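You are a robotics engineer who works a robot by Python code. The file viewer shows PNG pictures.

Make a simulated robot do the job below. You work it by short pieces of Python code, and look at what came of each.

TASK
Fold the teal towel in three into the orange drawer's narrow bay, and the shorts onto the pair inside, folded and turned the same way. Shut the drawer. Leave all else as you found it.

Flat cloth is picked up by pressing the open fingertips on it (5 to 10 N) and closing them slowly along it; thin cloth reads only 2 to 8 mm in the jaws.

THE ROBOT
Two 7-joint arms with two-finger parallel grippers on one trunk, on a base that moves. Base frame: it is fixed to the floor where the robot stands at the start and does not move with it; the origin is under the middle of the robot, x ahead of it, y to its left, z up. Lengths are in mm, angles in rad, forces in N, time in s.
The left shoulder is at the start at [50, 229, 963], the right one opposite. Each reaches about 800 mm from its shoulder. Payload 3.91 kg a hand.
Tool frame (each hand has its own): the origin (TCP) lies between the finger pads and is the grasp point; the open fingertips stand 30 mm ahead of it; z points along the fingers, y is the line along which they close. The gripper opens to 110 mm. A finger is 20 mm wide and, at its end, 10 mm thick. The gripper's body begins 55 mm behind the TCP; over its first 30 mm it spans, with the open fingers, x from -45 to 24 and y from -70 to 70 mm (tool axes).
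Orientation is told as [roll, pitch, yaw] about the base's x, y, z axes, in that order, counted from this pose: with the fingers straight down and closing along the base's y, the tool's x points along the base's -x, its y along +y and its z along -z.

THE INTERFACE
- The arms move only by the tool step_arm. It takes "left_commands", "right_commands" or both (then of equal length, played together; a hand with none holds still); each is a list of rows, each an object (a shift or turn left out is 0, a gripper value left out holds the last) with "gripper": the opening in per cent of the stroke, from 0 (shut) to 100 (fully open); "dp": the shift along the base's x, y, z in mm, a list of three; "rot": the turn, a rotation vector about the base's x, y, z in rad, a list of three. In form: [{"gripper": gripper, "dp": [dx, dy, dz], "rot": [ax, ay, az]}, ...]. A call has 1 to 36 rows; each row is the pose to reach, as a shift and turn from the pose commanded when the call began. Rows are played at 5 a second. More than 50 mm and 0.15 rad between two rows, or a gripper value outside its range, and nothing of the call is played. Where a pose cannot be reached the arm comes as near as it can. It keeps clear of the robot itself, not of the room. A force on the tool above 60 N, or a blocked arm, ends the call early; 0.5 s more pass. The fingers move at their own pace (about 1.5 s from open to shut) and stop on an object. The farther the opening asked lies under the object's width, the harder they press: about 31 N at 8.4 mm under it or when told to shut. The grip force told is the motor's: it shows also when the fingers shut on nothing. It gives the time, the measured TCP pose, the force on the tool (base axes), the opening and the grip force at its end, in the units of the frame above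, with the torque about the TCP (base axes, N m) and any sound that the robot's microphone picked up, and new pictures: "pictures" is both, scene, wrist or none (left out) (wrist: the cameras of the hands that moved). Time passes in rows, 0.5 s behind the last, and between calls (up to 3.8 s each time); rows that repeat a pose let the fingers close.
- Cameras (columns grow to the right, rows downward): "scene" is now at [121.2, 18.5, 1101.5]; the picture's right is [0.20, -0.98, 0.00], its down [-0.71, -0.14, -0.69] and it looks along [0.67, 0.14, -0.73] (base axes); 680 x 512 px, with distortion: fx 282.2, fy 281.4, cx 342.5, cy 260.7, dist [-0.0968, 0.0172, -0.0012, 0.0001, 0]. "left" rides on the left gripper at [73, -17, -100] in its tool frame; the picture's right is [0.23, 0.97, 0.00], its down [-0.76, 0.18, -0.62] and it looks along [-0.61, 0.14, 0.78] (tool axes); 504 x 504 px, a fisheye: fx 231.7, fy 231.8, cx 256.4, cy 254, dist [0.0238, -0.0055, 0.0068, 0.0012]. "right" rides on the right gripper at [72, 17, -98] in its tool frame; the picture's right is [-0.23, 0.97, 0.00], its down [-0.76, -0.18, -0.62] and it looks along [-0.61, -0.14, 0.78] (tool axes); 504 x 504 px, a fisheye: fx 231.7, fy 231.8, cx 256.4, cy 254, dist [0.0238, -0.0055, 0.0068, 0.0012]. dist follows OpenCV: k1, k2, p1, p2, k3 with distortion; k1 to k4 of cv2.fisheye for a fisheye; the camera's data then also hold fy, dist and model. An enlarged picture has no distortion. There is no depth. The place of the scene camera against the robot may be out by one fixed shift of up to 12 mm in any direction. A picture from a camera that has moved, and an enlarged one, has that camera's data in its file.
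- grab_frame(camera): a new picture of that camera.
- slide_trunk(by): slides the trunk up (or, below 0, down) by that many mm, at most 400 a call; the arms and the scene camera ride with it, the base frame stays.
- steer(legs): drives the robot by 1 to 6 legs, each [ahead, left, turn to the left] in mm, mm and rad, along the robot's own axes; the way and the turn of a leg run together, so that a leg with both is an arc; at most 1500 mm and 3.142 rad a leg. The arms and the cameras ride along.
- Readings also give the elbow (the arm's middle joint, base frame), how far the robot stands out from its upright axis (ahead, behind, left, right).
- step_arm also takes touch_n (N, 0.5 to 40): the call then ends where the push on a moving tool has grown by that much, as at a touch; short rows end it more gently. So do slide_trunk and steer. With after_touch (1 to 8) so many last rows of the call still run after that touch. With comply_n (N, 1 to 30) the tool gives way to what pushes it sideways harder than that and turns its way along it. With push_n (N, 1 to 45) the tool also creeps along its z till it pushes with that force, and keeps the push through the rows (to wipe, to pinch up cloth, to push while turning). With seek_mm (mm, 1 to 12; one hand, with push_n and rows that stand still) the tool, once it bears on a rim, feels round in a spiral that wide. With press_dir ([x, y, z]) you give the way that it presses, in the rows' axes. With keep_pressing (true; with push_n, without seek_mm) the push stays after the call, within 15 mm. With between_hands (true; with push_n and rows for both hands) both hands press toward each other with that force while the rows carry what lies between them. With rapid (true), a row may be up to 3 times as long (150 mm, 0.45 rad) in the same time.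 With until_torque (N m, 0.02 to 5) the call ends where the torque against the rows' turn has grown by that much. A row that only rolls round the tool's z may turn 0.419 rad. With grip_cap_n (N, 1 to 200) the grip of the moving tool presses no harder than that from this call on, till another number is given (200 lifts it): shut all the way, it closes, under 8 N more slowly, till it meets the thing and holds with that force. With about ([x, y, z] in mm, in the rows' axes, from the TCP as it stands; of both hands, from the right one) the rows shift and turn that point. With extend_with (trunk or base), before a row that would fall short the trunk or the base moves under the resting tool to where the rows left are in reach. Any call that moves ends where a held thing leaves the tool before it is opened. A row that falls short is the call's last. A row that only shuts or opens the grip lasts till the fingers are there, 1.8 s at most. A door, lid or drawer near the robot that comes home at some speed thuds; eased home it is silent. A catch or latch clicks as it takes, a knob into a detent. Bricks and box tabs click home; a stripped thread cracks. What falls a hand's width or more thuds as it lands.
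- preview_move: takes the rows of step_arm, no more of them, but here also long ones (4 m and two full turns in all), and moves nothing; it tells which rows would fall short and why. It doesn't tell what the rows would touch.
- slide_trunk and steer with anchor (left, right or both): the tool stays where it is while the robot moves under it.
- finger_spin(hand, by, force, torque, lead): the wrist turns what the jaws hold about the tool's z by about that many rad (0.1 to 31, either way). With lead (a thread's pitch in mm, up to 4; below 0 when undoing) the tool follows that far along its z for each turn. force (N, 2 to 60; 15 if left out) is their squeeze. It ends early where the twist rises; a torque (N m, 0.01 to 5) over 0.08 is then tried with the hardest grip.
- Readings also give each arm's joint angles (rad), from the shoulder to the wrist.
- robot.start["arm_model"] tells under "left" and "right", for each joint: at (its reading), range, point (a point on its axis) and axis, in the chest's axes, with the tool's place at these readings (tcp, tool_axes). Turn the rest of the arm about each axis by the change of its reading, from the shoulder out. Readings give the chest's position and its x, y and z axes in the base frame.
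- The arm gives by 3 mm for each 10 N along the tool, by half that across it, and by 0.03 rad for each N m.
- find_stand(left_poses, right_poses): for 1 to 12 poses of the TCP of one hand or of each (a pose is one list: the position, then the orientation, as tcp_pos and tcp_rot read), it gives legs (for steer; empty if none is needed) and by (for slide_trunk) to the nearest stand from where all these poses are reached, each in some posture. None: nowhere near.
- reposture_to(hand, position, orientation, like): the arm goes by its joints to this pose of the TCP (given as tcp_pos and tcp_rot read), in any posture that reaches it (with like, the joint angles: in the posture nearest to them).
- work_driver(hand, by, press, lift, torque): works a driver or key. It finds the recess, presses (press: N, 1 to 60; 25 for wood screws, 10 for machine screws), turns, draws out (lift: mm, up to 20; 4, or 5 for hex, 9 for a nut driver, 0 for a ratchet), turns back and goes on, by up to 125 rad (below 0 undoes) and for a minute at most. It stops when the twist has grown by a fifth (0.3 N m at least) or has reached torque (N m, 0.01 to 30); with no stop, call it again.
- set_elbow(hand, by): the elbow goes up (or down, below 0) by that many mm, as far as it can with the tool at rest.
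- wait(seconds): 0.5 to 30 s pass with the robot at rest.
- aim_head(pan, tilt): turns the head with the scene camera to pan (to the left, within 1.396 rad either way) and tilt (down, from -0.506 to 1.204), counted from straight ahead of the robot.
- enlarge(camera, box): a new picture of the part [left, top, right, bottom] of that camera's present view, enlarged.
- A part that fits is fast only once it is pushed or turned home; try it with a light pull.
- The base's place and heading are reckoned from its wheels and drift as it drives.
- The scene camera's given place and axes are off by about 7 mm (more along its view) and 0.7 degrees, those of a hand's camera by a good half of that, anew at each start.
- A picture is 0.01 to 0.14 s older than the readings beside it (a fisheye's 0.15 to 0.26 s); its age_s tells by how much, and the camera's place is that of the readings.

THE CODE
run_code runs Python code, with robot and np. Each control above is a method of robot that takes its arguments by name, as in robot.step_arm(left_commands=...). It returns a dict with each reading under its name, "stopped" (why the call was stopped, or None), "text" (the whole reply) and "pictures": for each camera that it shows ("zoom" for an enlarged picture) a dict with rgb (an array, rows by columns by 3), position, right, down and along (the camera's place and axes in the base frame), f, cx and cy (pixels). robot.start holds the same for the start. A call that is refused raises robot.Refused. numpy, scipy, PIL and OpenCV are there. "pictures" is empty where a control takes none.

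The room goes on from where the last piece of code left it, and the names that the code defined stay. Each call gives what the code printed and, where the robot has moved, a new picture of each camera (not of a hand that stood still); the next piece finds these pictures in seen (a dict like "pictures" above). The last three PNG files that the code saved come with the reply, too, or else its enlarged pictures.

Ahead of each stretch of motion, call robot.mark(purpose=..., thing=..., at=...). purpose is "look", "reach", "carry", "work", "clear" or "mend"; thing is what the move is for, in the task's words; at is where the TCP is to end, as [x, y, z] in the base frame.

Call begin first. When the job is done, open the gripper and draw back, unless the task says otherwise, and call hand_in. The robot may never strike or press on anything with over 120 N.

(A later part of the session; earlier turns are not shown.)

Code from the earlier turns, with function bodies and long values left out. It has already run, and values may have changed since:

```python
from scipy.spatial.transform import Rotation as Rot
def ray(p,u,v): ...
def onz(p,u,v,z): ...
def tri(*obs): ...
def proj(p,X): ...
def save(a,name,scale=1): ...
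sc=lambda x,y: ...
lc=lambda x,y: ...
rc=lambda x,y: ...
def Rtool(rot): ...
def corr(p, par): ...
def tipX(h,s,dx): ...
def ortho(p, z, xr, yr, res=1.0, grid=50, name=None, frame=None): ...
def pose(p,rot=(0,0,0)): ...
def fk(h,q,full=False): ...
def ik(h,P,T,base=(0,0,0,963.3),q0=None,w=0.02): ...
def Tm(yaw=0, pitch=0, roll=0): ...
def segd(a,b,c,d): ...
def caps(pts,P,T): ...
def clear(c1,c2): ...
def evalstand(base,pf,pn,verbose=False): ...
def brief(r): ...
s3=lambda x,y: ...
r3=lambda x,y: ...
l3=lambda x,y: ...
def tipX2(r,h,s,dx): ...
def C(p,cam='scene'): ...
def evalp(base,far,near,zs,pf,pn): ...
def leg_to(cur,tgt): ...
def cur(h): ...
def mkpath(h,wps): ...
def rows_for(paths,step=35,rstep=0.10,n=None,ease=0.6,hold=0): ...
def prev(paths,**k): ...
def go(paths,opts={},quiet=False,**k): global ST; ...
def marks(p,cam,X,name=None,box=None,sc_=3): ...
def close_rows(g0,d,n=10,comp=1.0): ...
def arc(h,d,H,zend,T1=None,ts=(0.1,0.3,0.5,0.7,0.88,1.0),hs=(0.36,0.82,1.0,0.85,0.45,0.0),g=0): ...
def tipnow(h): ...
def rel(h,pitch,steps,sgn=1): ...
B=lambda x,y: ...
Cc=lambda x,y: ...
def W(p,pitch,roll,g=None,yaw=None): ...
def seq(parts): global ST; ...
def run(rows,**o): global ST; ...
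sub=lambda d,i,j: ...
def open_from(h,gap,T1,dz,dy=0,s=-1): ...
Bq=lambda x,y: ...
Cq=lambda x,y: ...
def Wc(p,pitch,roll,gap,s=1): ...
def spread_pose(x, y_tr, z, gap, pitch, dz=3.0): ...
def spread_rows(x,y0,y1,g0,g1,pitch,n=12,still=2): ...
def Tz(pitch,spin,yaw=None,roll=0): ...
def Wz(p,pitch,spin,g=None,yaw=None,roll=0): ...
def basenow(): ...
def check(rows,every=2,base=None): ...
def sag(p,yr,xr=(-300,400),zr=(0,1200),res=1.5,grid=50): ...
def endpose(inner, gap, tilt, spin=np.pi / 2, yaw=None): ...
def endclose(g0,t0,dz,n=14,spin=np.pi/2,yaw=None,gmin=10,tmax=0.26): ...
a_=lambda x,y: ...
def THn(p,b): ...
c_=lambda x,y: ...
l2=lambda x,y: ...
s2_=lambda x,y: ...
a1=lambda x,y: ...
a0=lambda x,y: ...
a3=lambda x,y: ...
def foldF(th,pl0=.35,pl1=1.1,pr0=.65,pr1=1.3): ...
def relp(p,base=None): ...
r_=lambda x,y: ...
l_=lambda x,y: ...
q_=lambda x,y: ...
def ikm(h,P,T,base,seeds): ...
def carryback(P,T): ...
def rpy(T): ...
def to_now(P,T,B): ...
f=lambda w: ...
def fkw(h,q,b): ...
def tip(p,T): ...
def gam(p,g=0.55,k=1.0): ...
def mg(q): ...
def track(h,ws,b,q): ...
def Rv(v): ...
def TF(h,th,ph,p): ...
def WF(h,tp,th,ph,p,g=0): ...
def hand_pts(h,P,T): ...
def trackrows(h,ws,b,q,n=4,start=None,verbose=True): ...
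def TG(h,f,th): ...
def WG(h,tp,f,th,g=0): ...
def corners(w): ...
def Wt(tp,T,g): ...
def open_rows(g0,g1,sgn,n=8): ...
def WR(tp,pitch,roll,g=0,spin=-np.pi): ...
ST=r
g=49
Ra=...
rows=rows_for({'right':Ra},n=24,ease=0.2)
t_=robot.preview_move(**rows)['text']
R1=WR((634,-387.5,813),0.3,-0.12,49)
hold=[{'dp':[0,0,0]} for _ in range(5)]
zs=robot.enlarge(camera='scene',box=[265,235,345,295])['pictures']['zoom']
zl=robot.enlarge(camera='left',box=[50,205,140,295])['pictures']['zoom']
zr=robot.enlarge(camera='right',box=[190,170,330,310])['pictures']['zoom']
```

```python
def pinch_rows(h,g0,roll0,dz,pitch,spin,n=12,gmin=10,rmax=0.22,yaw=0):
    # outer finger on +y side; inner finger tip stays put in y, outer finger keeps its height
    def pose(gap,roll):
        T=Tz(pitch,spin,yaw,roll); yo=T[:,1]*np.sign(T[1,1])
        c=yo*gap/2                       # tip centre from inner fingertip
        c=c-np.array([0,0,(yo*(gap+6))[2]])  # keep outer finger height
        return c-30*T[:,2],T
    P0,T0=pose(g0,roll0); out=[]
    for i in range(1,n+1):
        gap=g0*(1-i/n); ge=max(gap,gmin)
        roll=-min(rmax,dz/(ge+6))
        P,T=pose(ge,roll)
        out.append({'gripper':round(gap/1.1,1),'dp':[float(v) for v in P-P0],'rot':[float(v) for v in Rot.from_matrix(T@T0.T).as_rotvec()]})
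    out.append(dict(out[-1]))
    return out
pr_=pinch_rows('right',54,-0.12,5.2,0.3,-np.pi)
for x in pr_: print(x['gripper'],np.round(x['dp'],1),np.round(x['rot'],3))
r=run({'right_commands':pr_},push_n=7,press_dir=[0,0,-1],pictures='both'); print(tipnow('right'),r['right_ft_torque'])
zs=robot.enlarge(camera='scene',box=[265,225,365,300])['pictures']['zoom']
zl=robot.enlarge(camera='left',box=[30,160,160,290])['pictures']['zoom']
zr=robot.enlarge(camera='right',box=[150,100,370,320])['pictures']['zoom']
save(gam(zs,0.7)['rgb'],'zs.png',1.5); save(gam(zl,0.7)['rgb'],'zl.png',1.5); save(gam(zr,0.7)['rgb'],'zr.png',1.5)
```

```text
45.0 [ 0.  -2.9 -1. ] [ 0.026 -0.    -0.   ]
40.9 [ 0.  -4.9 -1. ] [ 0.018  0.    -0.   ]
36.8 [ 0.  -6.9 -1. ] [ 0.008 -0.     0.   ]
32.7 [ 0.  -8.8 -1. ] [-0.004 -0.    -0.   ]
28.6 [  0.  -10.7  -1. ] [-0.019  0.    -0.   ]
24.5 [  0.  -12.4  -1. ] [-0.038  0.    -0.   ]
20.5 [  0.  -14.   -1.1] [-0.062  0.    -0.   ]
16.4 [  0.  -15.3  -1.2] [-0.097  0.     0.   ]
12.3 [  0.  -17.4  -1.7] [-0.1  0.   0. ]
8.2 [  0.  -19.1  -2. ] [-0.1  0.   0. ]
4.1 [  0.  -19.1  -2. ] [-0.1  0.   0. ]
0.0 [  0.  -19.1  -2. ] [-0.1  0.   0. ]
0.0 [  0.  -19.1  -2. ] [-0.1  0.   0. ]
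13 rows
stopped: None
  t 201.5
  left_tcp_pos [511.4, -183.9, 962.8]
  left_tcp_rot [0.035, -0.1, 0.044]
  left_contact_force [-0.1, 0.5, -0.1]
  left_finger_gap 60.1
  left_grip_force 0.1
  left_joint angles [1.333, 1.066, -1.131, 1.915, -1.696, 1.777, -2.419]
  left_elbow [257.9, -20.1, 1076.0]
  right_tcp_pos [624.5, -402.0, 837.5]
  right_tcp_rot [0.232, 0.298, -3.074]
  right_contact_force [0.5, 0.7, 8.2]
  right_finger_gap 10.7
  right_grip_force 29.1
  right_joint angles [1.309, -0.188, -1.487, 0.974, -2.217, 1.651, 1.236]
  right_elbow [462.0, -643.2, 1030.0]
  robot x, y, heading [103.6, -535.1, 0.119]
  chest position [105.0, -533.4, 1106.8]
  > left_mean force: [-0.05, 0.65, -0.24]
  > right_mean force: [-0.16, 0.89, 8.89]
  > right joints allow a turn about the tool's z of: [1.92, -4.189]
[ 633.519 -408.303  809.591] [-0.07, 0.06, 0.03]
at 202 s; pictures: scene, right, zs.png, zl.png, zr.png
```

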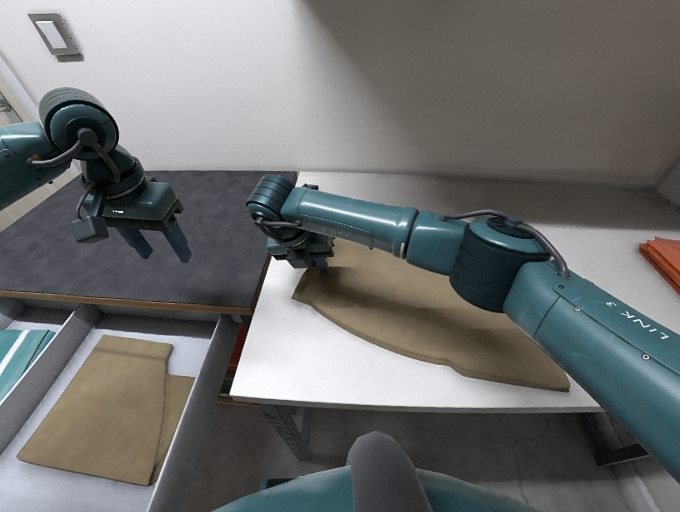

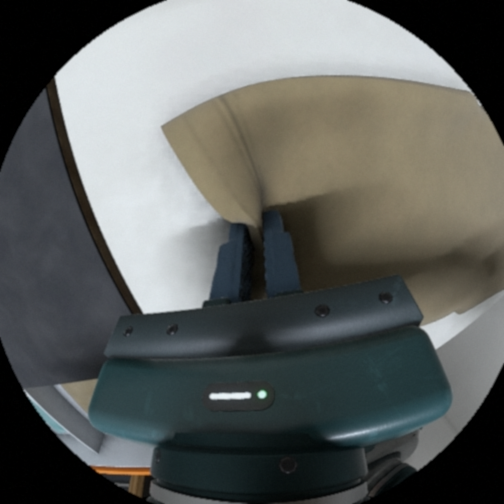

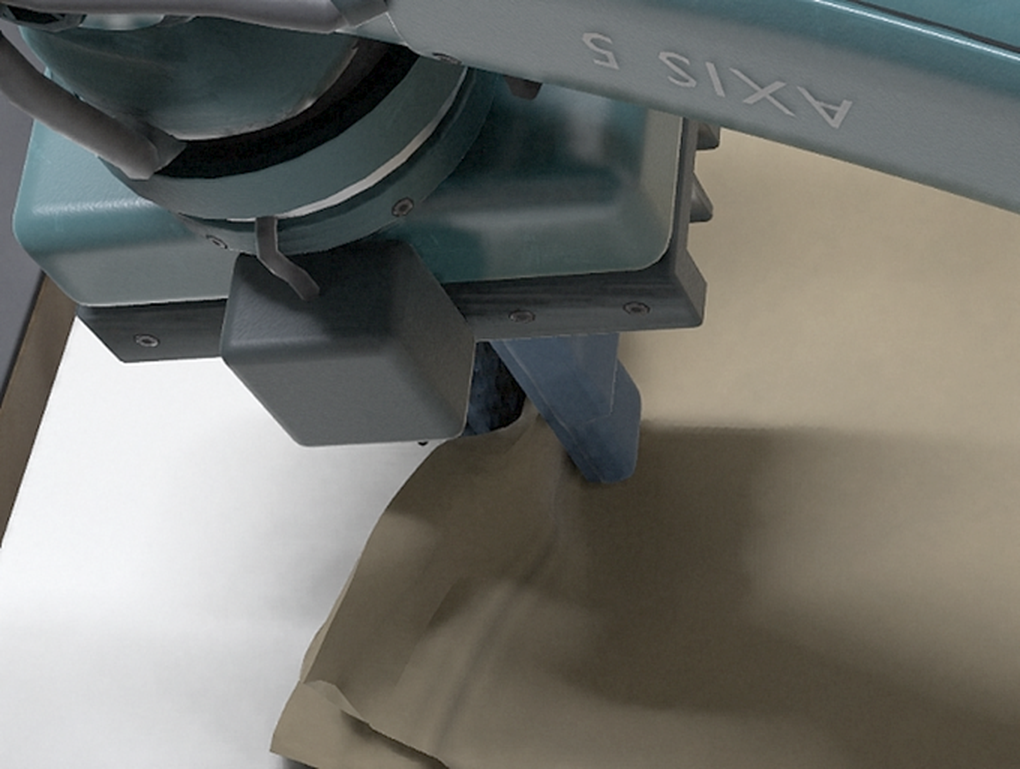

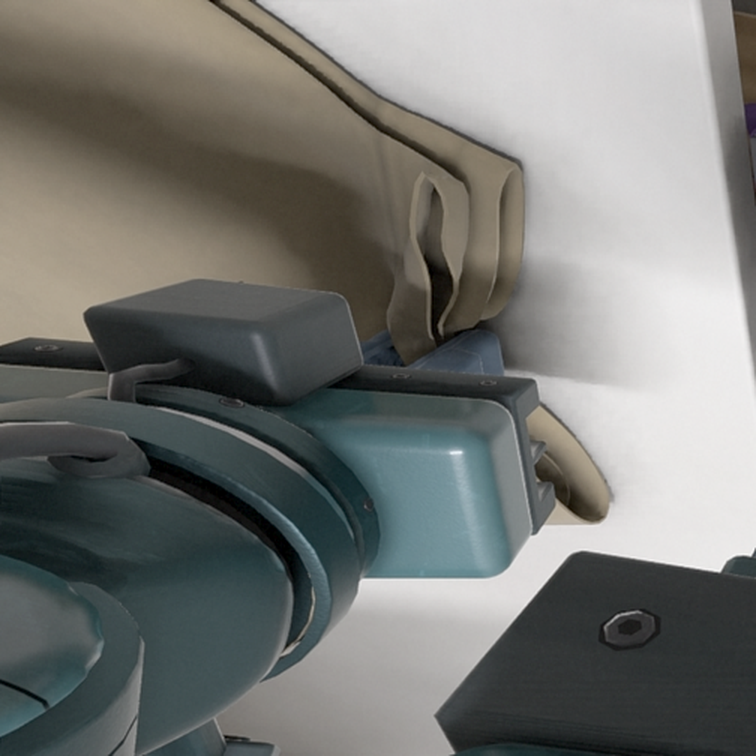

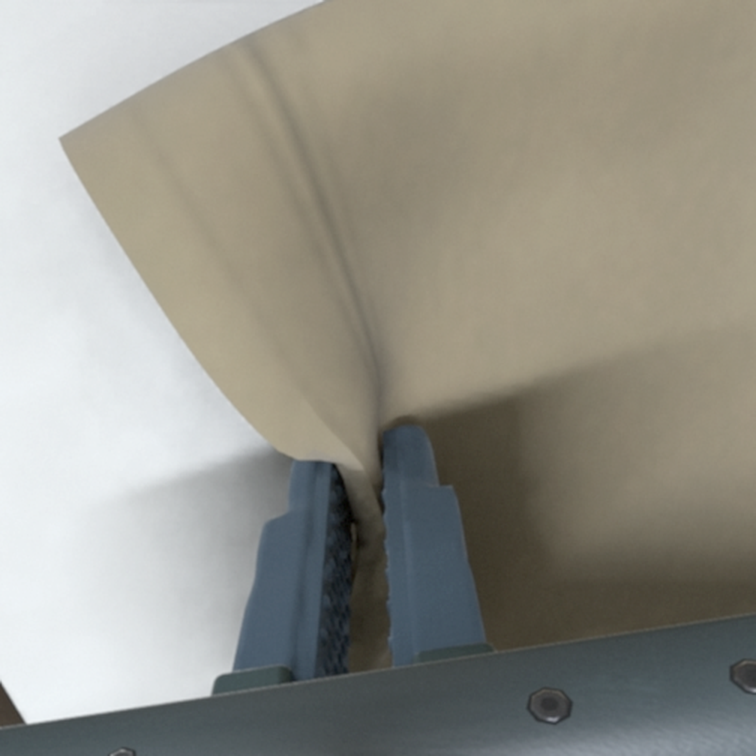

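```python
P1=[WR((634,-425,838),0.3,-0.22),WR((634,-470,892),0.28,-0.2),WR((634,-550,968),0.25,-0.05),WR((634,-655,1022),0.2,0.35)]
rows=rows_for({'right':P1},n=15,ease=0.5)
t_=robot.preview_move(**rows)['text']; print(t_)
if 'every row' in t_:
    robot.mark(purpose='work',thing='shorts',at=[632,-887,855])
    r=run(rows,pictures='both')
    zs=robot.enlarge(camera='scene',box=[330,100,630,400])['pictures']['zoom']
    zl=robot.enlarge(camera='left',box=[0,110,200,310])['pictures']['zoom']
    save(gam(zs,0.8)['rgb'],'zs.png',1.5); save(gam(zl,0.7)['rgb'],'zl.png',1.5)
```

```text
every row is in reach
15 rows
stopped: None
  t 205.0
  left_tcp_pos [511.9, -183.7, 962.4]
  left_tcp_rot [0.035, -0.1, 0.044]
  left_contact_force [0.0, 0.6, -0.2]
  left_finger_gap 60.1
  left_grip_force 0.0
  left_joint angles [1.332, 1.066, -1.131, 1.915, -1.698, 1.775, -2.419]
  left_elbow [257.9, -20.0, 1077.1]
  right_tcp_pos [628.9, -665.9, 1046.0]
  right_tcp_rot [-0.358, 0.185, 3.073]
  right_contact_force [0.2, -0.1, -1.2]
  right_finger_gap 9.1
  right_grip_force 30.9
  right_joint angles [1.491, 0.852, -1.094, 1.735, -1.536, 1.588, 1.031]
  right_elbow [425.2, -948.9, 1098.9]
  robot x, y, heading [103.6, -535.1, 0.119]
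  chest position [105.6, -533.4, 1107.6]
  > right joints allow a turn about the tool's z of: [1.92, -4.014]
at 205 s; pictures: scene, right, zs.png, zl.png
```

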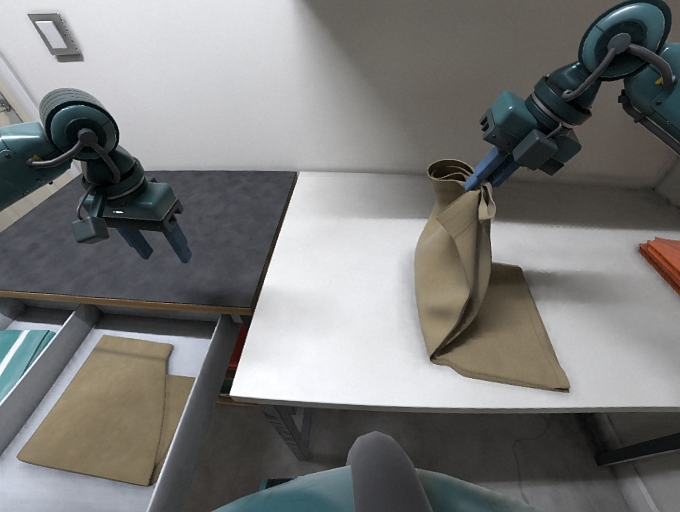

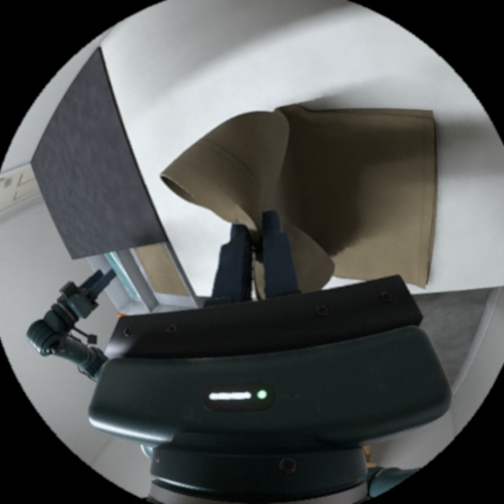

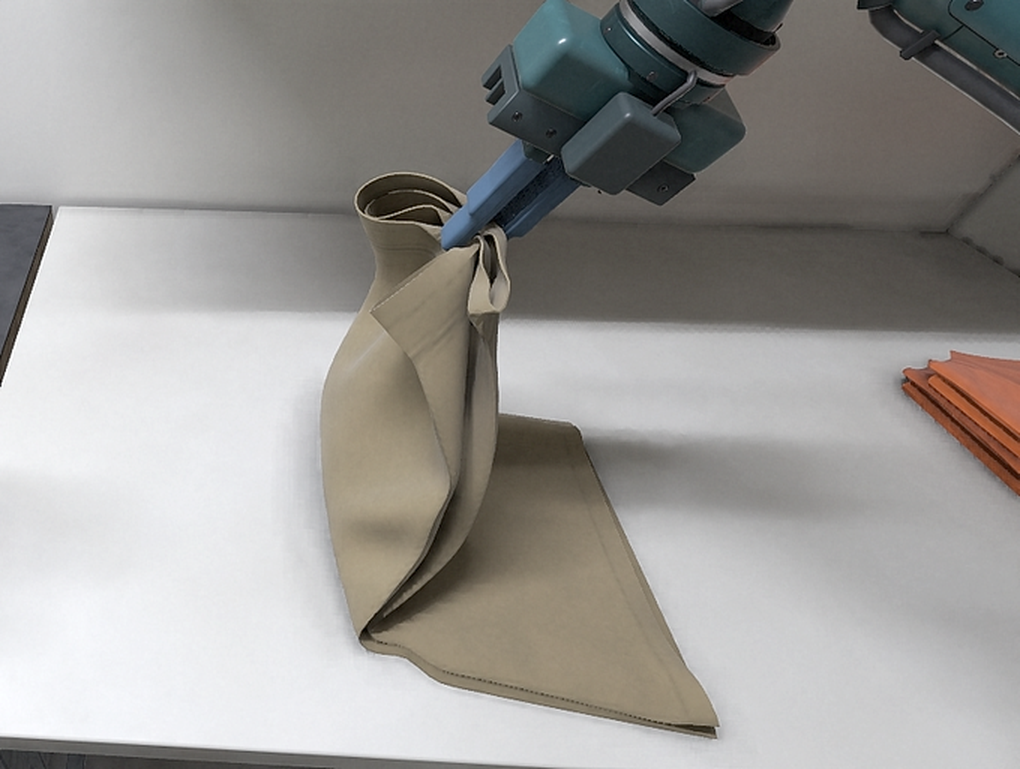

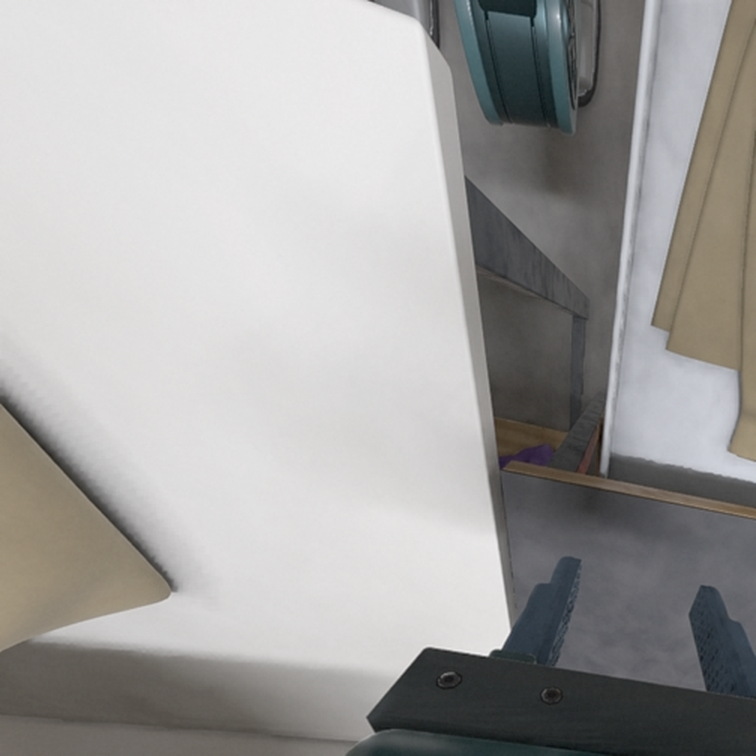

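```python
P2=[WR((634,-735,988),0.15,0.75),WR((634,-812,918),0.1,1.0),WR((634,-862,848),0.08,1.0)]
rows=rows_for({'right':P2},n=14,ease=0.5)
t_=robot.preview_move(**rows)['text']; print(t_); check(rows,4)
print([hand_pts('right',w[0],w[1])[:,2].min().round() for w in P2])
if 'every row' in t_:
    r=run(rows,pictures='both')
    zs=robot.enlarge(camera='scene',box=[380,200,640,400])['pictures']['zoom']
    save(gam(zs,0.8)['rgb'],'zs.png',2)
    o=ortho(C(zs),808,(380,830),(-1000,-550),0.5,grid=50,name='o.png')
```

```text
every row is in reach
0  l [ 512. -184.  962.] e=0.0 el=[ 258.  -20. 1077.] r [ 629. -674. 1045.] e=0.0 el=[ 418. -958. 1095.] clear 338
4  l [ 512. -184.  962.] e=0.0 el=[ 258.  -20. 1077.] r [ 629. -734. 1021.] e=0.0 el=[  361. -1006.  1073.] clear 338
8  l [ 512. -184.  962.] e=0.0 el=[ 258.  -20. 1077.] r [ 631. -821.  952.] e=0.0 el=[  315. -1030.  1052.] clear 338
12  l [ 512. -184.  962.] e=0.0 el=[ 258.  -20. 1077.] r [ 632. -880.  877.] e=0.0 el=[  319. -1022.  1027.] clear 338
13  l [ 512. -184.  962.] e=0.0 el=[ 258.  -20. 1077.] r [ 632. -887.  864.] e=0.0 el=[  322. -1019.  1022.] clear 338
[np.float64(999.0), np.float64(903.0), np.float64(834.0)]
14 rows
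stopped: None
  t 209.6
  left_tcp_pos [511.9, -183.8, 962.5]
  left_tcp_rot [0.035, -0.1, 0.044]
  left_contact_force [0.0, 0.7, -0.2]
  left_finger_gap 60.1
  left_grip_force 0.1
  left_joint angles [1.332, 1.066, -1.131, 1.915, -1.698, 1.775, -2.419]
  left_elbow [257.9, -20.0, 1077.1]
  right_tcp_pos [631.0, -887.7, 863.6]
  right_tcp_rot [-1.0, 0.04, 3.07]
  right_contact_force [0.0, 0.4, -0.5]
  right_finger_gap 6.8
  right_grip_force 31.0
  right_joint angles [0.799, 1.169, -0.897, 1.101, -0.778, 1.419, -0.157]
  right_elbow [321.1, -1019.0, 1022.1]
  robot x, y, heading [103.6, -535.1, 0.119]
  chest position [105.5, -533.5, 1107.6]
  > right joints allow a turn about the tool's z of: [3.316, -2.967]
at 210 s; pictures: scene, right, zs.png, o.png
```

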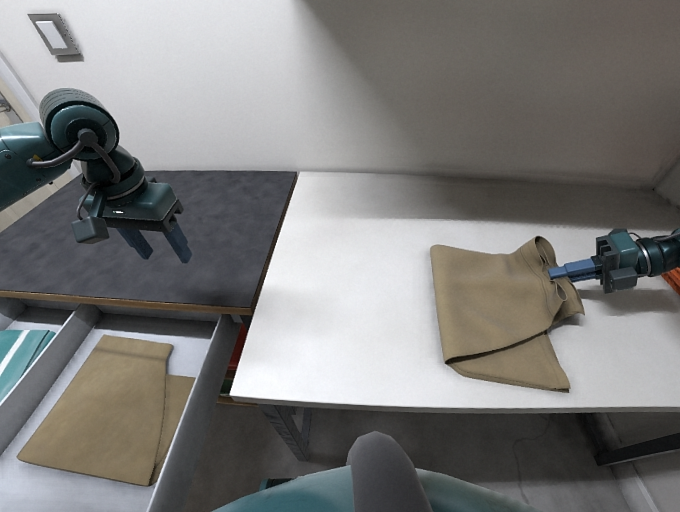

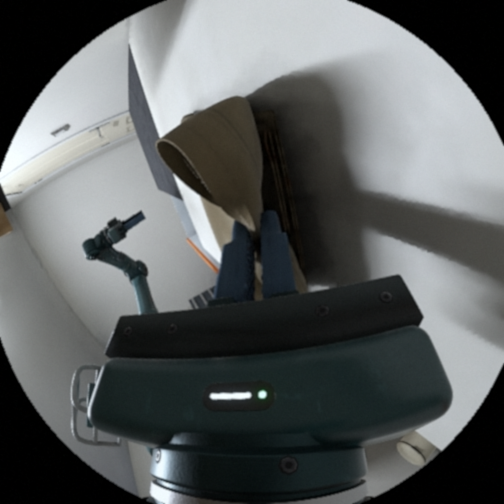

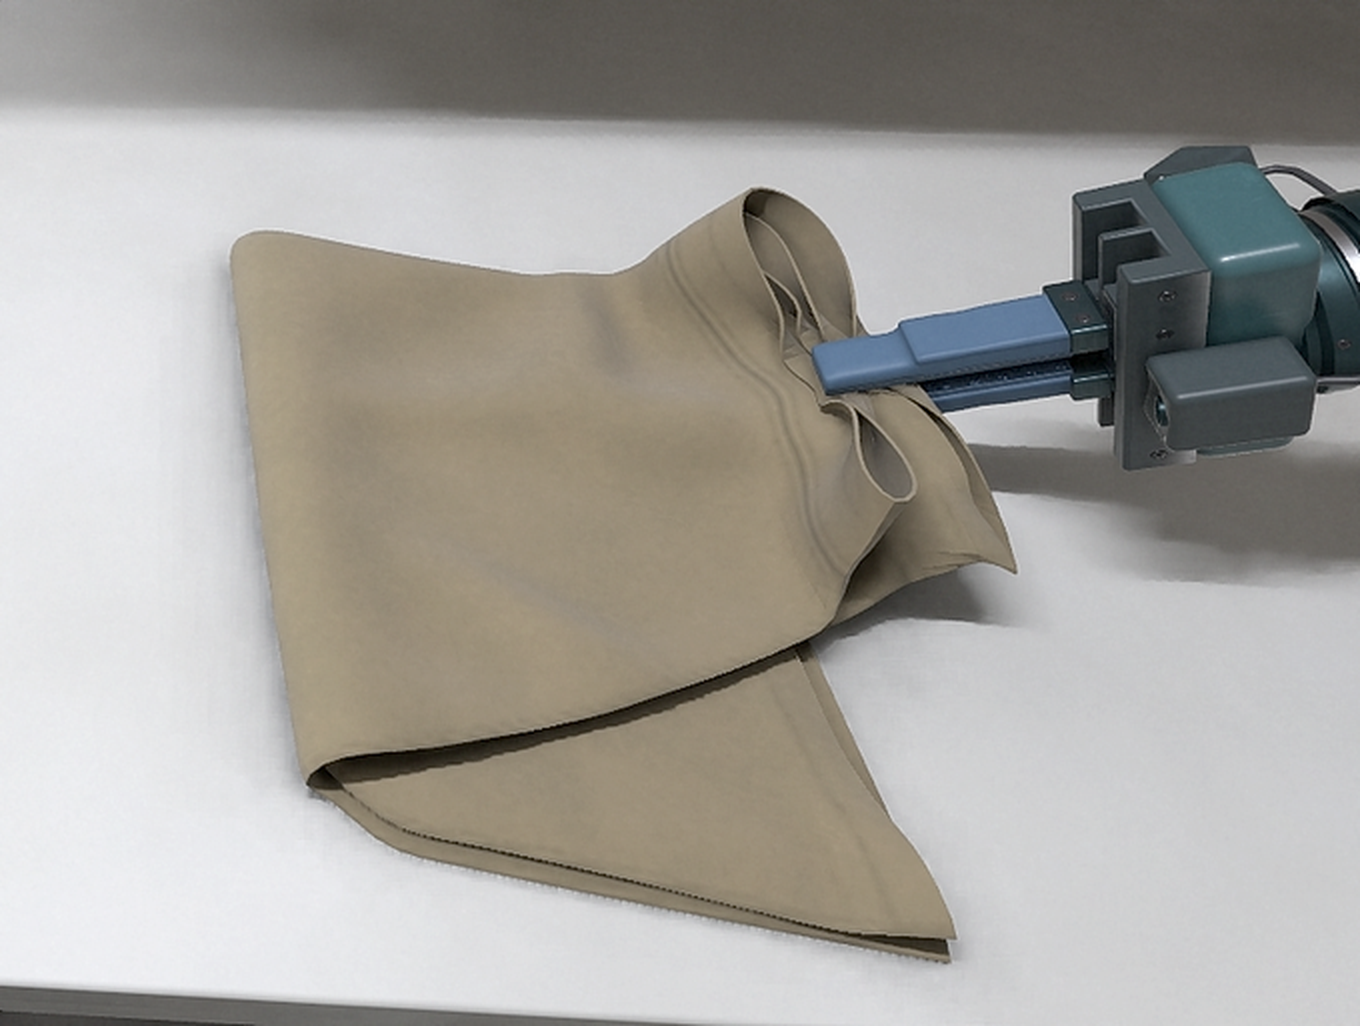

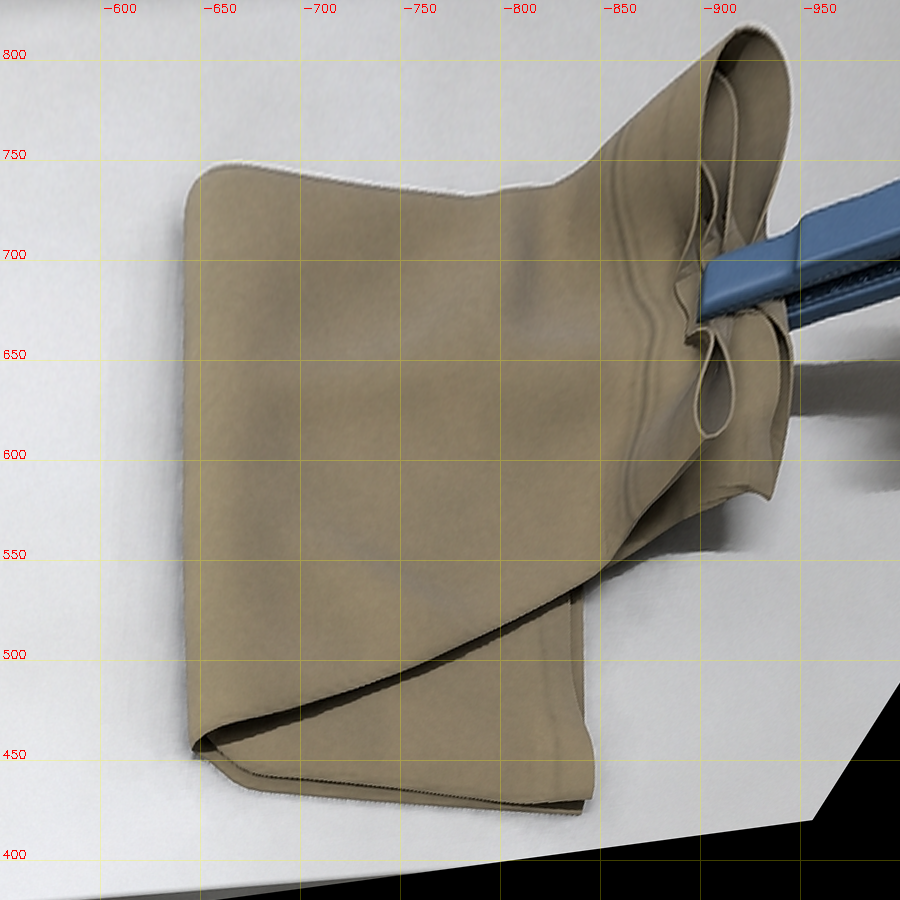

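```python
a=({'right':[WR((634,-870,832),0.08,0.92,0)]},dict(n=4,ease=0.4))
a2=({'right':[WR((634,-872,831),0.08,0.92,22)]},dict(n=3,ease=0))
a3=({'right':[WR((634,-900,832),0.08,0.9,26),WR((632,-932,845),0.1,0.85,32),WR((600,-930,900),0.2,0.55,45),WR((545,-880,935),0.3,0.2,49)]},dict(n=14,ease=0.4))
rows=seq([a,a2,a3])
t_=robot.preview_move(**rows)['text']; print(t_); check(rows,3)
```

```text
every row is in reach
0  l [ 512. -184.  962.] e=0.0 el=[ 258.  -20. 1077.] r [ 631. -889.  861.] e=0.0 el=[  322. -1019.  1022.] clear 338
3  l [ 512. -184.  962.] e=0.0 el=[ 258.  -20. 1077.] r [ 632. -894.  850.] e=0.0 el=[  322. -1019.  1023.] clear 338
6  l [ 512. -184.  962.] e=0.0 el=[ 258.  -20. 1077.] r [ 632. -896.  849.] e=0.0 el=[  323. -1019.  1022.] clear 338
9  l [ 512. -184.  962.] e=0.0 el=[ 258.  -20. 1077.] r [ 630. -951.  860.] e=0.0 el=[  325. -1020.  1032.] clear 338
12  l [ 512. -184.  962.] e=0.0 el=[ 258.  -20. 1077.] r [ 613. -951.  900.] e=0.0 el=[  284. -1046.  1068.] clear 338
15  l [ 512. -184.  962.] e=0.0 el=[ 258.  -20. 1077.] r [ 583. -939.  936.] e=0.0 el=[  243. -1060.  1104.] clear 338
18  l [ 512. -184.  962.] e=0.0 el=[ 258.  -20. 1077.] r [ 553. -907.  956.] e=0.0 el=[  219. -1063.  1124.] clear 338
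20  l [ 512. -184.  962.] e=0.0 el=[ 258.  -20. 1077.] r [ 536. -886.  963.] e=0.0 el=[  215. -1063.  1127.] clear 338
at 210 s; pictures: scene
```

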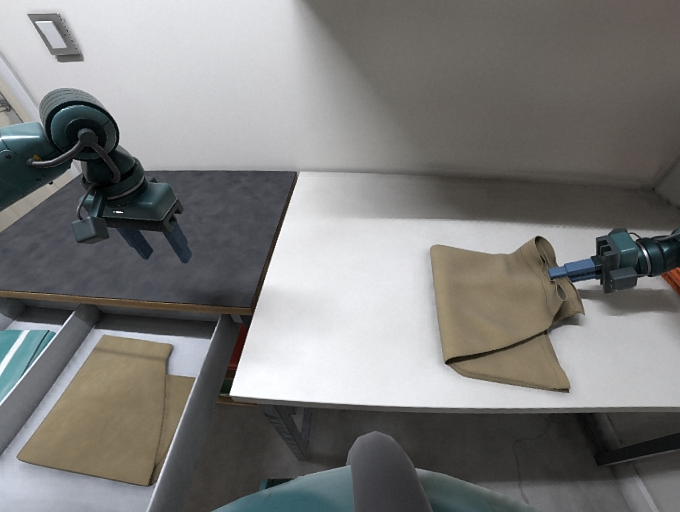

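```python
a3=({'right':[WR((634,-900,832),0.08,0.9,26),WR((634,-930,843),0.08,0.85,30),WR((636,-932,890),0.1,0.55,40)]},dict(n=10,ease=0.4))
rows=seq([a,a2,a3])
t_=robot.preview_move(**rows)['text']; print(t_)
if 'every row' in t_:
    robot.mark(purpose='clear',thing='shorts',at=[633,-948,915])
    r=run(rows,pictures='both')
    zs=robot.enlarge(camera='scene',box=[380,200,640,400])['pictures']['zoom']
    save(gam(zs,0.8)['rgb'],'zs.png',2)
    o=ortho(C(zs),808,(380,830),(-1000,-550),0.5,grid=50,name='o.png')
```

```text
every row is in reach
17 rows
stopped: None
  t 213.9
  left_tcp_pos [511.9, -183.9, 962.5]
  left_tcp_rot [0.035, -0.1, 0.044]
  left_contact_force [0.1, 0.6, -0.2]
  left_finger_gap 60.1
  left_grip_force 0.0
  left_joint angles [1.332, 1.066, -1.131, 1.915, -1.698, 1.775, -2.419]
  left_elbow [257.9, -20.0, 1077.1]
  right_tcp_pos [633.6, -947.7, 915.6]
  right_tcp_rot [-0.551, 0.085, 3.096]
  right_contact_force [0.4, -0.6, -0.1]
  right_finger_gap 42.9
  right_grip_force 0.1
  right_joint angles [1.044, 1.271, -0.949, 1.222, -1.204, 1.511, 0.038]
  right_elbow [315.0, -1031.9, 1064.1]
  robot x, y, heading [103.6, -535.1, 0.119]
  chest position [105.5, -533.5, 1107.6]
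  > right joints allow a turn about the tool's z of: [2.967, -2.967]
at 214 s; pictures: scene, right, zs.png, o.png
```

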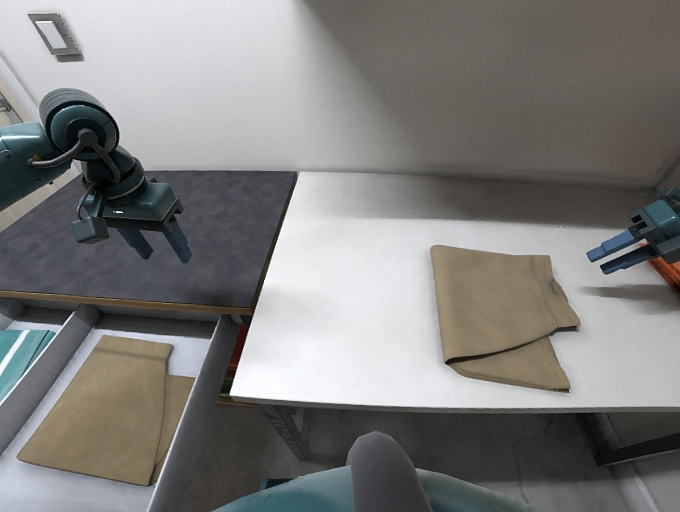

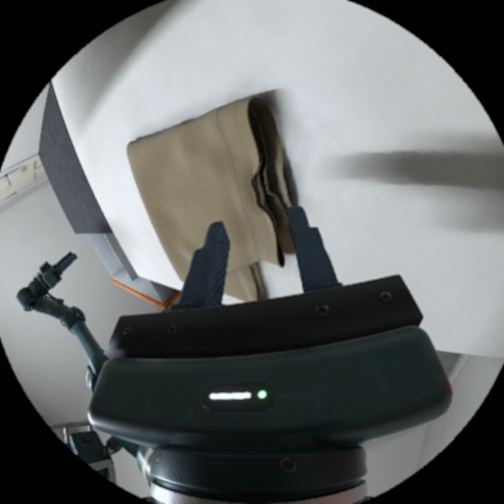

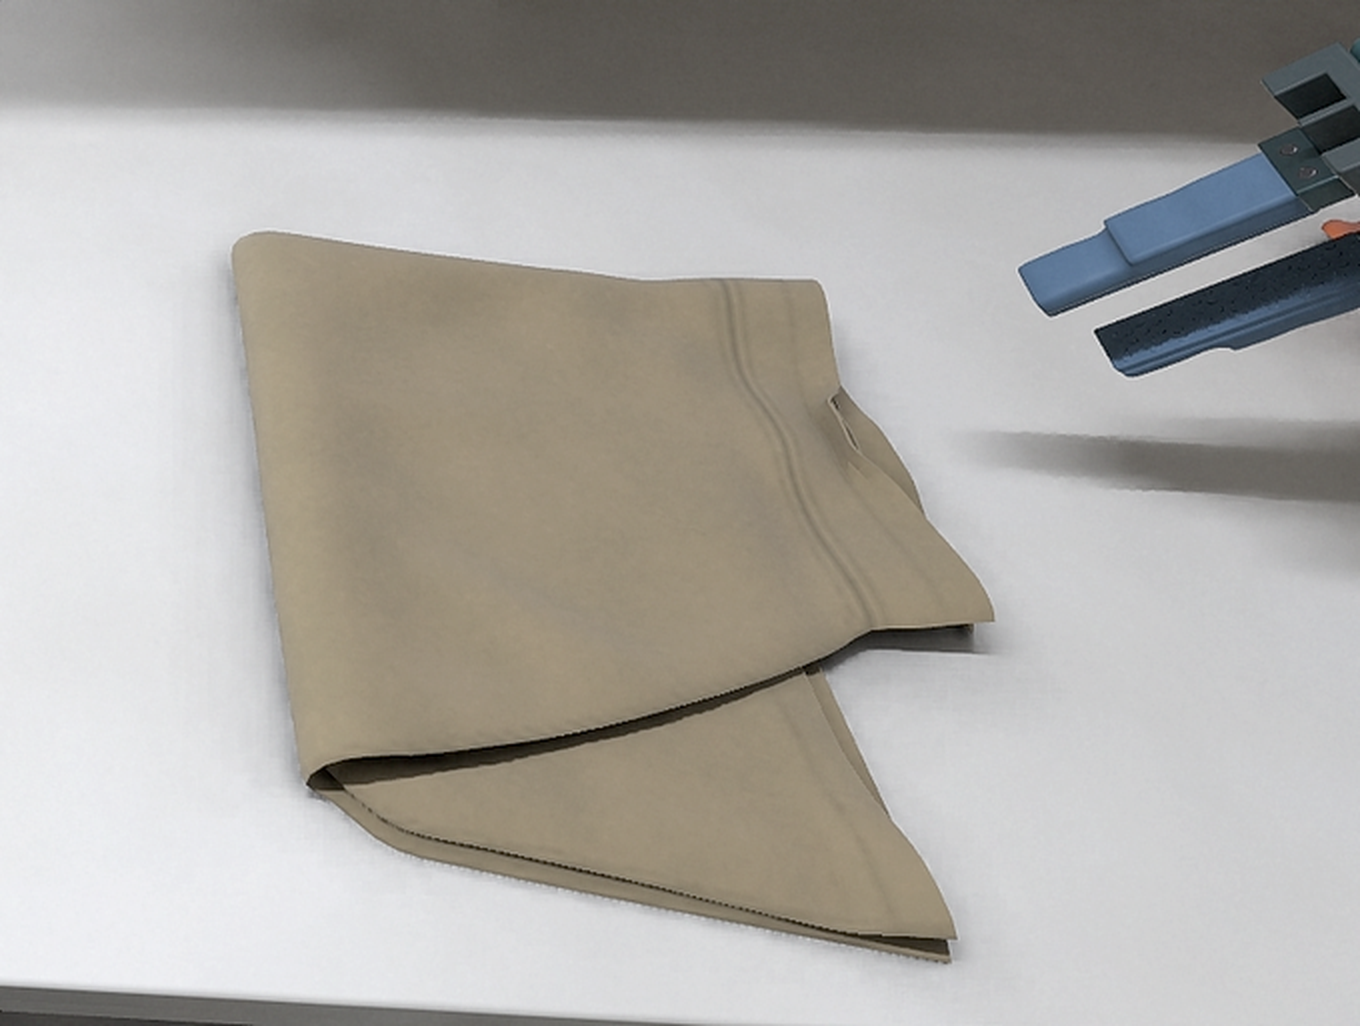

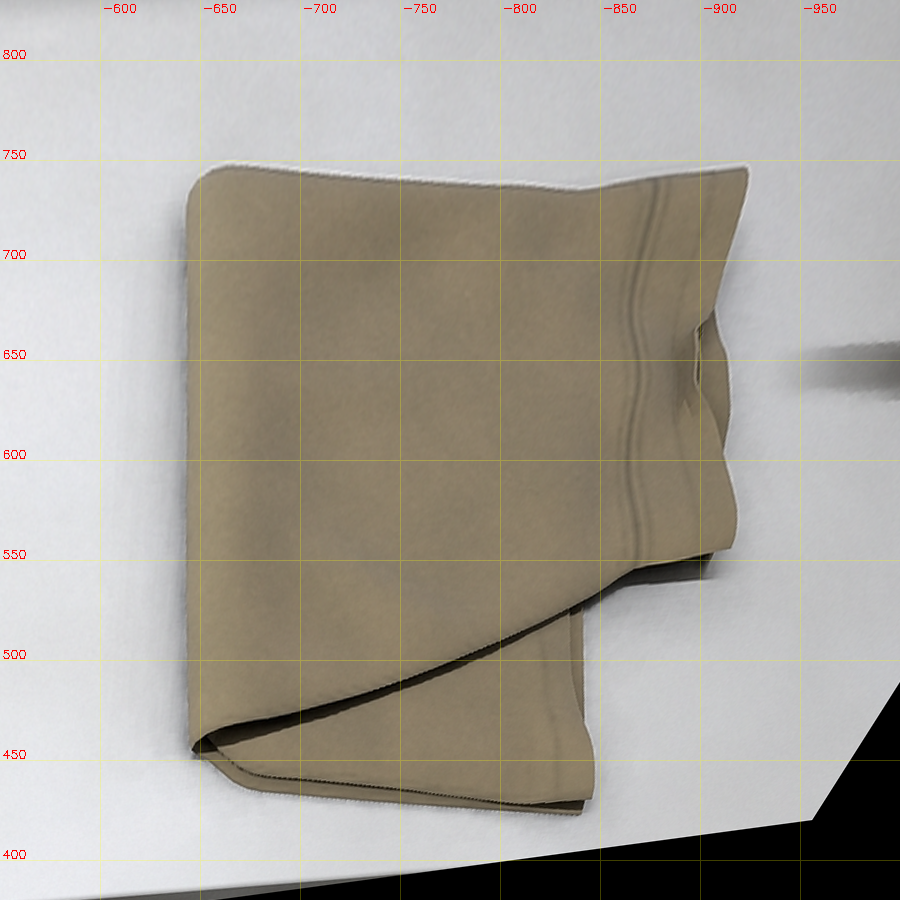

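```python
zr=robot.enlarge(camera='right',box=[110,80,340,310])['pictures']['zoom']
save(gam(zr,0.7)['rgb'],'zr.png',2)
```

```text
at 214 s; pictures: zr.png
```

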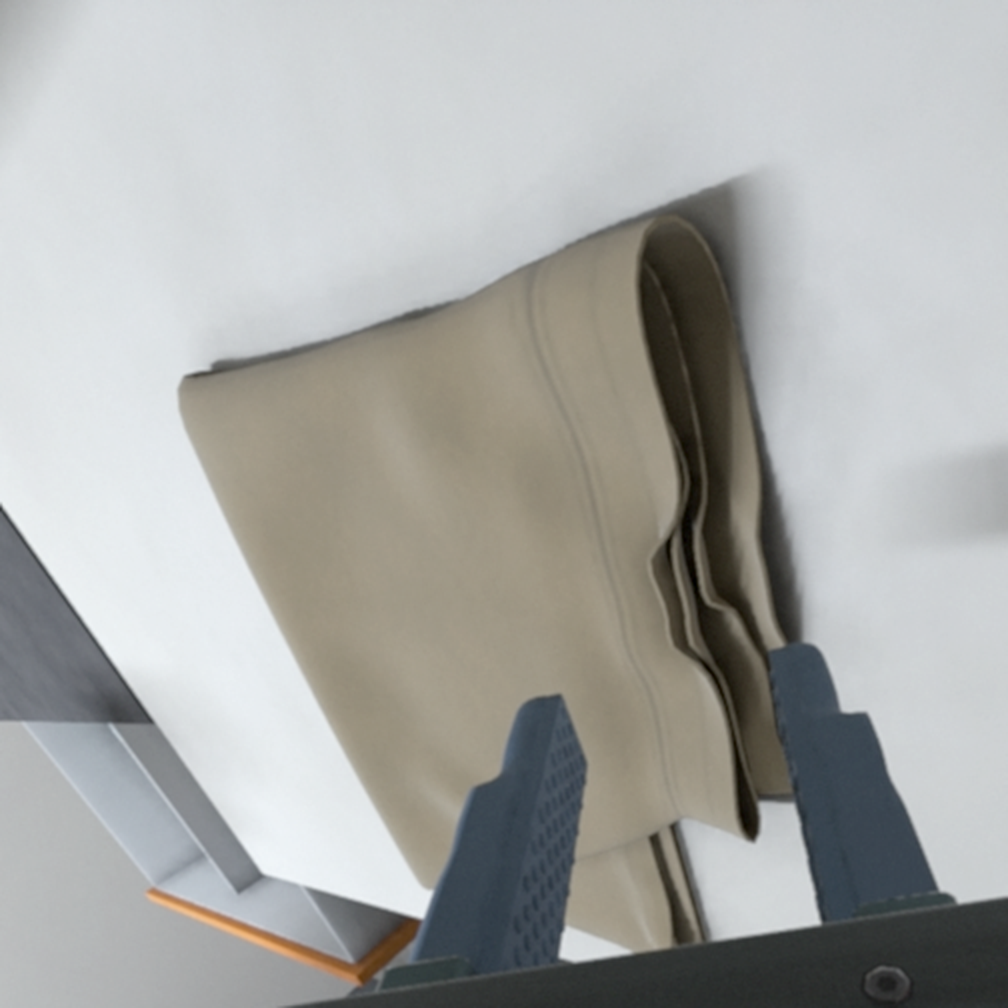

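```python
def Rz_(a): return Rv([0,0,a])
def pair(c,ang,half,tilt,leanL,leanR,g=0):
    # c: midpoint of tips; ang: 0 = hands spaced along x (left far), pi/2 = along y (left on the left); tilt>0: fingers point along the cloth
    R_=Rz_(ang); out=[]
    for sgn,spin,pitch in ((1,0,leanL),(-1,-np.pi,leanR)):
        T=R_@Tz(pitch,spin,0,-tilt); tp=np.array(c,float)+R_@np.array([sgn*half,0,0]); out.append((tip(tp,T),T,g))
    return out
B=(155,-590,-0.12,1106)
seqp=[pair((602,-670,860),0,97,0.17,0.05,0.35),pair((602,-690,812),0,97,0.28,0.05,0.35),pair((595,-740,930),0.05,97,0.25,0.05,0.35),pair((580,-740,1030),0.4,97,0.15,0.0,0.3),pair((560,-690,1060),0.9,97,0.1,-0.1,0.25),pair((560,-650,1060),1.45,97,0.15,-0.2,0.2)]
for k,h in enumerate(('left','right')):
    q0=np.array(ST[h+'_joint angles'])
    ws=[s[k] for s in seqp]
    q0=ik(h,ws[0][0],ws[0][1],B,np.array([1.4,0.3,-1.4,1.3,-1.8,1.6,-2.0 if k==0 else 1.5]))[0]
    q,st=trackrows(h,ws,B,q0,start=ws[0][:2])
    D=(-130,-20,0.075,1106)
    sd=[pair((280,-25,1060),1.6,97,0.15,-0.2,0.2),pair((470,-15,900),1.6,97,0.2,-0.2,0.2),pair((380,-20,790),1.6,97,0.4,-0.2,0.2),pair((270,-25,675),1.6,97,0.2,-0.2,0.2)]
    ws=[s[k] for s in sd]
    trackrows(h,ws,D,q,start=ws[0][:2])
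```

```text
l turn 0.00 err 0.0 marg 0.51 6 [ 1.38  0.17 -1.35  1.19 -1.78  1.49 -2.03] el [ 538. -373. 1052.] f [ 0.05 -0.17 -0.98] zmin 931
l turn 0.11 err 0.0 marg 0.55 6 [ 1.28  0.16 -1.35  1.16 -1.82  1.33 -2.06] el [ 530. -373. 1020.] f [ 0.05 -0.28 -0.96] zmin 873
l turn 0.06 err 0.0 marg 0.41 2 [ 1.49  0.01 -1.29  1.06 -1.74  1.53 -1.94] el [ 537. -422. 1086.] f [ 0.06 -0.24 -0.97] zmin 903
l turn 0.36 err 0.0 marg 0.23 6 [ 1.67  0.02 -1.22  1.1  -1.65  1.78 -1.54] el [ 537. -417. 1143.] f [ 0.06 -0.14 -0.99] zmin 1021
l turn 0.50 err 0.0 marg 0.1 6 [ 1.65  0.31 -1.12  1.5  -1.5   1.91 -0.89] el [ 538. -328. 1139.] f [ 0.02 -0.14 -0.99] zmin 1111
l turn 0.55 err 0.0 marg 0.11 6 [ 1.6   0.58 -1.04  1.93 -1.45  1.85 -0.21] el [ 517. -246. 1125.] f [ 0.12 -0.21 -0.97] zmin 1127
l turn 0.00 err 0.0 marg 0.17 6 [ 1.61  0.51 -1.06  1.88 -1.47  1.84 -0.23] el [ 171.  367. 1127.] f [ 0.15 -0.19 -0.97] zmin 1127
l turn 0.05 err 0.0 marg 0.25 6 [ 1.41  0.32 -1.27  1.19 -1.81  1.46 -0.81] el [ 193.  313. 1064.] f [ 0.2  -0.19 -0.96] zmin 963
l turn 0.20 err 0.0 marg 0.61 6 [ 1.13  0.56 -1.4   1.77 -2.23  1.23 -0.43] el [140. 378. 993.] f [ 0.39 -0.19 -0.9 ] zmin 835
l turn 0.20 err 0.0 marg 0.55 5 [ 0.91  0.59 -1.51  1.84 -2.31  1.17 -0.32] el [103. 384. 943.] f [ 0.2  -0.19 -0.96] zmin 738
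r turn 0.00 err 0.0 marg 0.21 6 [ 1.44  0.31 -1.62  2.18 -2.04  1.79  1.69] el [ 465. -933. 1066.] f [ 0.34 -0.16 -0.93] zmin 915
r turn 0.11 err 0.0 marg 0.21 6 [ 1.39  0.29 -1.76  2.13 -2.15  1.79  1.68] el [ 463. -929. 1048.] f [ 0.34 -0.26 -0.9 ] zmin 861
r turn 0.06 err 0.0 marg 0.14 6 [ 1.6   0.54 -1.5   2.34 -1.84  1.87  1.53] el [ 434. -997. 1115.] f [ 0.35 -0.21 -0.91] zmin 892
r turn 0.36 err 0.0 marg 0.15 4 [ 1.73  0.8  -1.19  2.32 -1.49  1.82  0.97] el [  376. -1058.  1149.] f [ 0.33 -0.02 -0.94] zmin 1010
r turn 0.50 err 0.0 marg 0.21 6 [ 1.7   0.8  -1.09  2.17 -1.35  1.79  0.39] el [  377. -1058.  1145.] f [ 0.23  0.13 -0.96] zmin 1099
r turn 0.55 err 0.0 marg 0.21 6 [ 1.65  0.67 -1.1   1.95 -1.4   1.8  -0.26] el [  406. -1032.  1136.] f [ 0.17  0.18 -0.97] zmin 1126
r turn 0.00 err 0.0 marg 0.2 6 [ 1.65  0.75 -1.08  1.99 -1.38  1.81 -0.25] el [ 188. -425. 1133.] f [ 0.14  0.2  -0.97] zmin 1127
r turn 0.05 err 0.0 marg 0.28 6 [ 1.41  0.54 -1.29  1.35 -1.76  1.45 -0.77] el [ 220. -366. 1067.] f [ 0.19  0.2  -0.96] zmin 963
r turn 0.20 err 0.0 marg 0.63 4 [ 1.13  0.78 -1.4   1.89 -2.2   1.18 -0.41] el [ 165. -431. 1008.] f [ 0.38  0.21 -0.9 ] zmin 835
r turn 0.20 err 0.0 marg 0.55 5 [ 0.9   0.8  -1.53  1.95 -2.31  1.1  -0.29] el [ 133. -440.  964.] f [ 0.19  0.2  -0.96] zmin 738
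at 214 s; pictures: none, as the robot has not moved
```

```python
cb=ST['robot x, y, heading']
lg=leg_to(cb,(155,-590,-0.12)); print(lg)
robot.mark(purpose='reach',thing='shorts',at=[635,-346,962])
r=robot.steer(legs=[[float(v) for v in lg]],anchor='right'); ST=r; brief(r)
zs=robot.enlarge(camera='scene',box=[290,200,550,400])['pictures']['zoom']
o=ortho(C(zs),808,(380,830),(-1000,-550),0.5,grid=50,name='o.png')
```

```text
[51.55004726094217, -55.00511415936217, -0.239]
stopped: None
  t 216.5
  left_tcp_pos [631.9, -340.2, 962.6]
  left_tcp_rot [0.035, -0.1, -0.185]
  left_contact_force [0.2, 0.9, -0.1]
  left_finger_gap 60.1
  left_grip_force 0.1
  left_joint angles [1.339, 1.065, -1.129, 1.913, -1.693, 1.782, -2.419]
  left_elbow [423.1, -122.8, 1074.2]
  right_tcp_pos [636.8, -942.5, 916.4]
  right_tcp_rot [-0.552, 0.086, 3.101]
  right_contact_force [0.4, -0.5, 0.1]
  right_finger_gap 42.9
  right_grip_force 0.0
  right_joint angles [1.169, 1.002, -1.054, 1.414, -1.3, 1.475, 0.257]
  right_elbow [324.0, -1091.0, 1041.9]
  robot x, y, heading [154.2, -589.1, -0.11]
  chest position [157.0, -588.4, 1104.1]
at 217 s; pictures: scene, right, left, o.png
```

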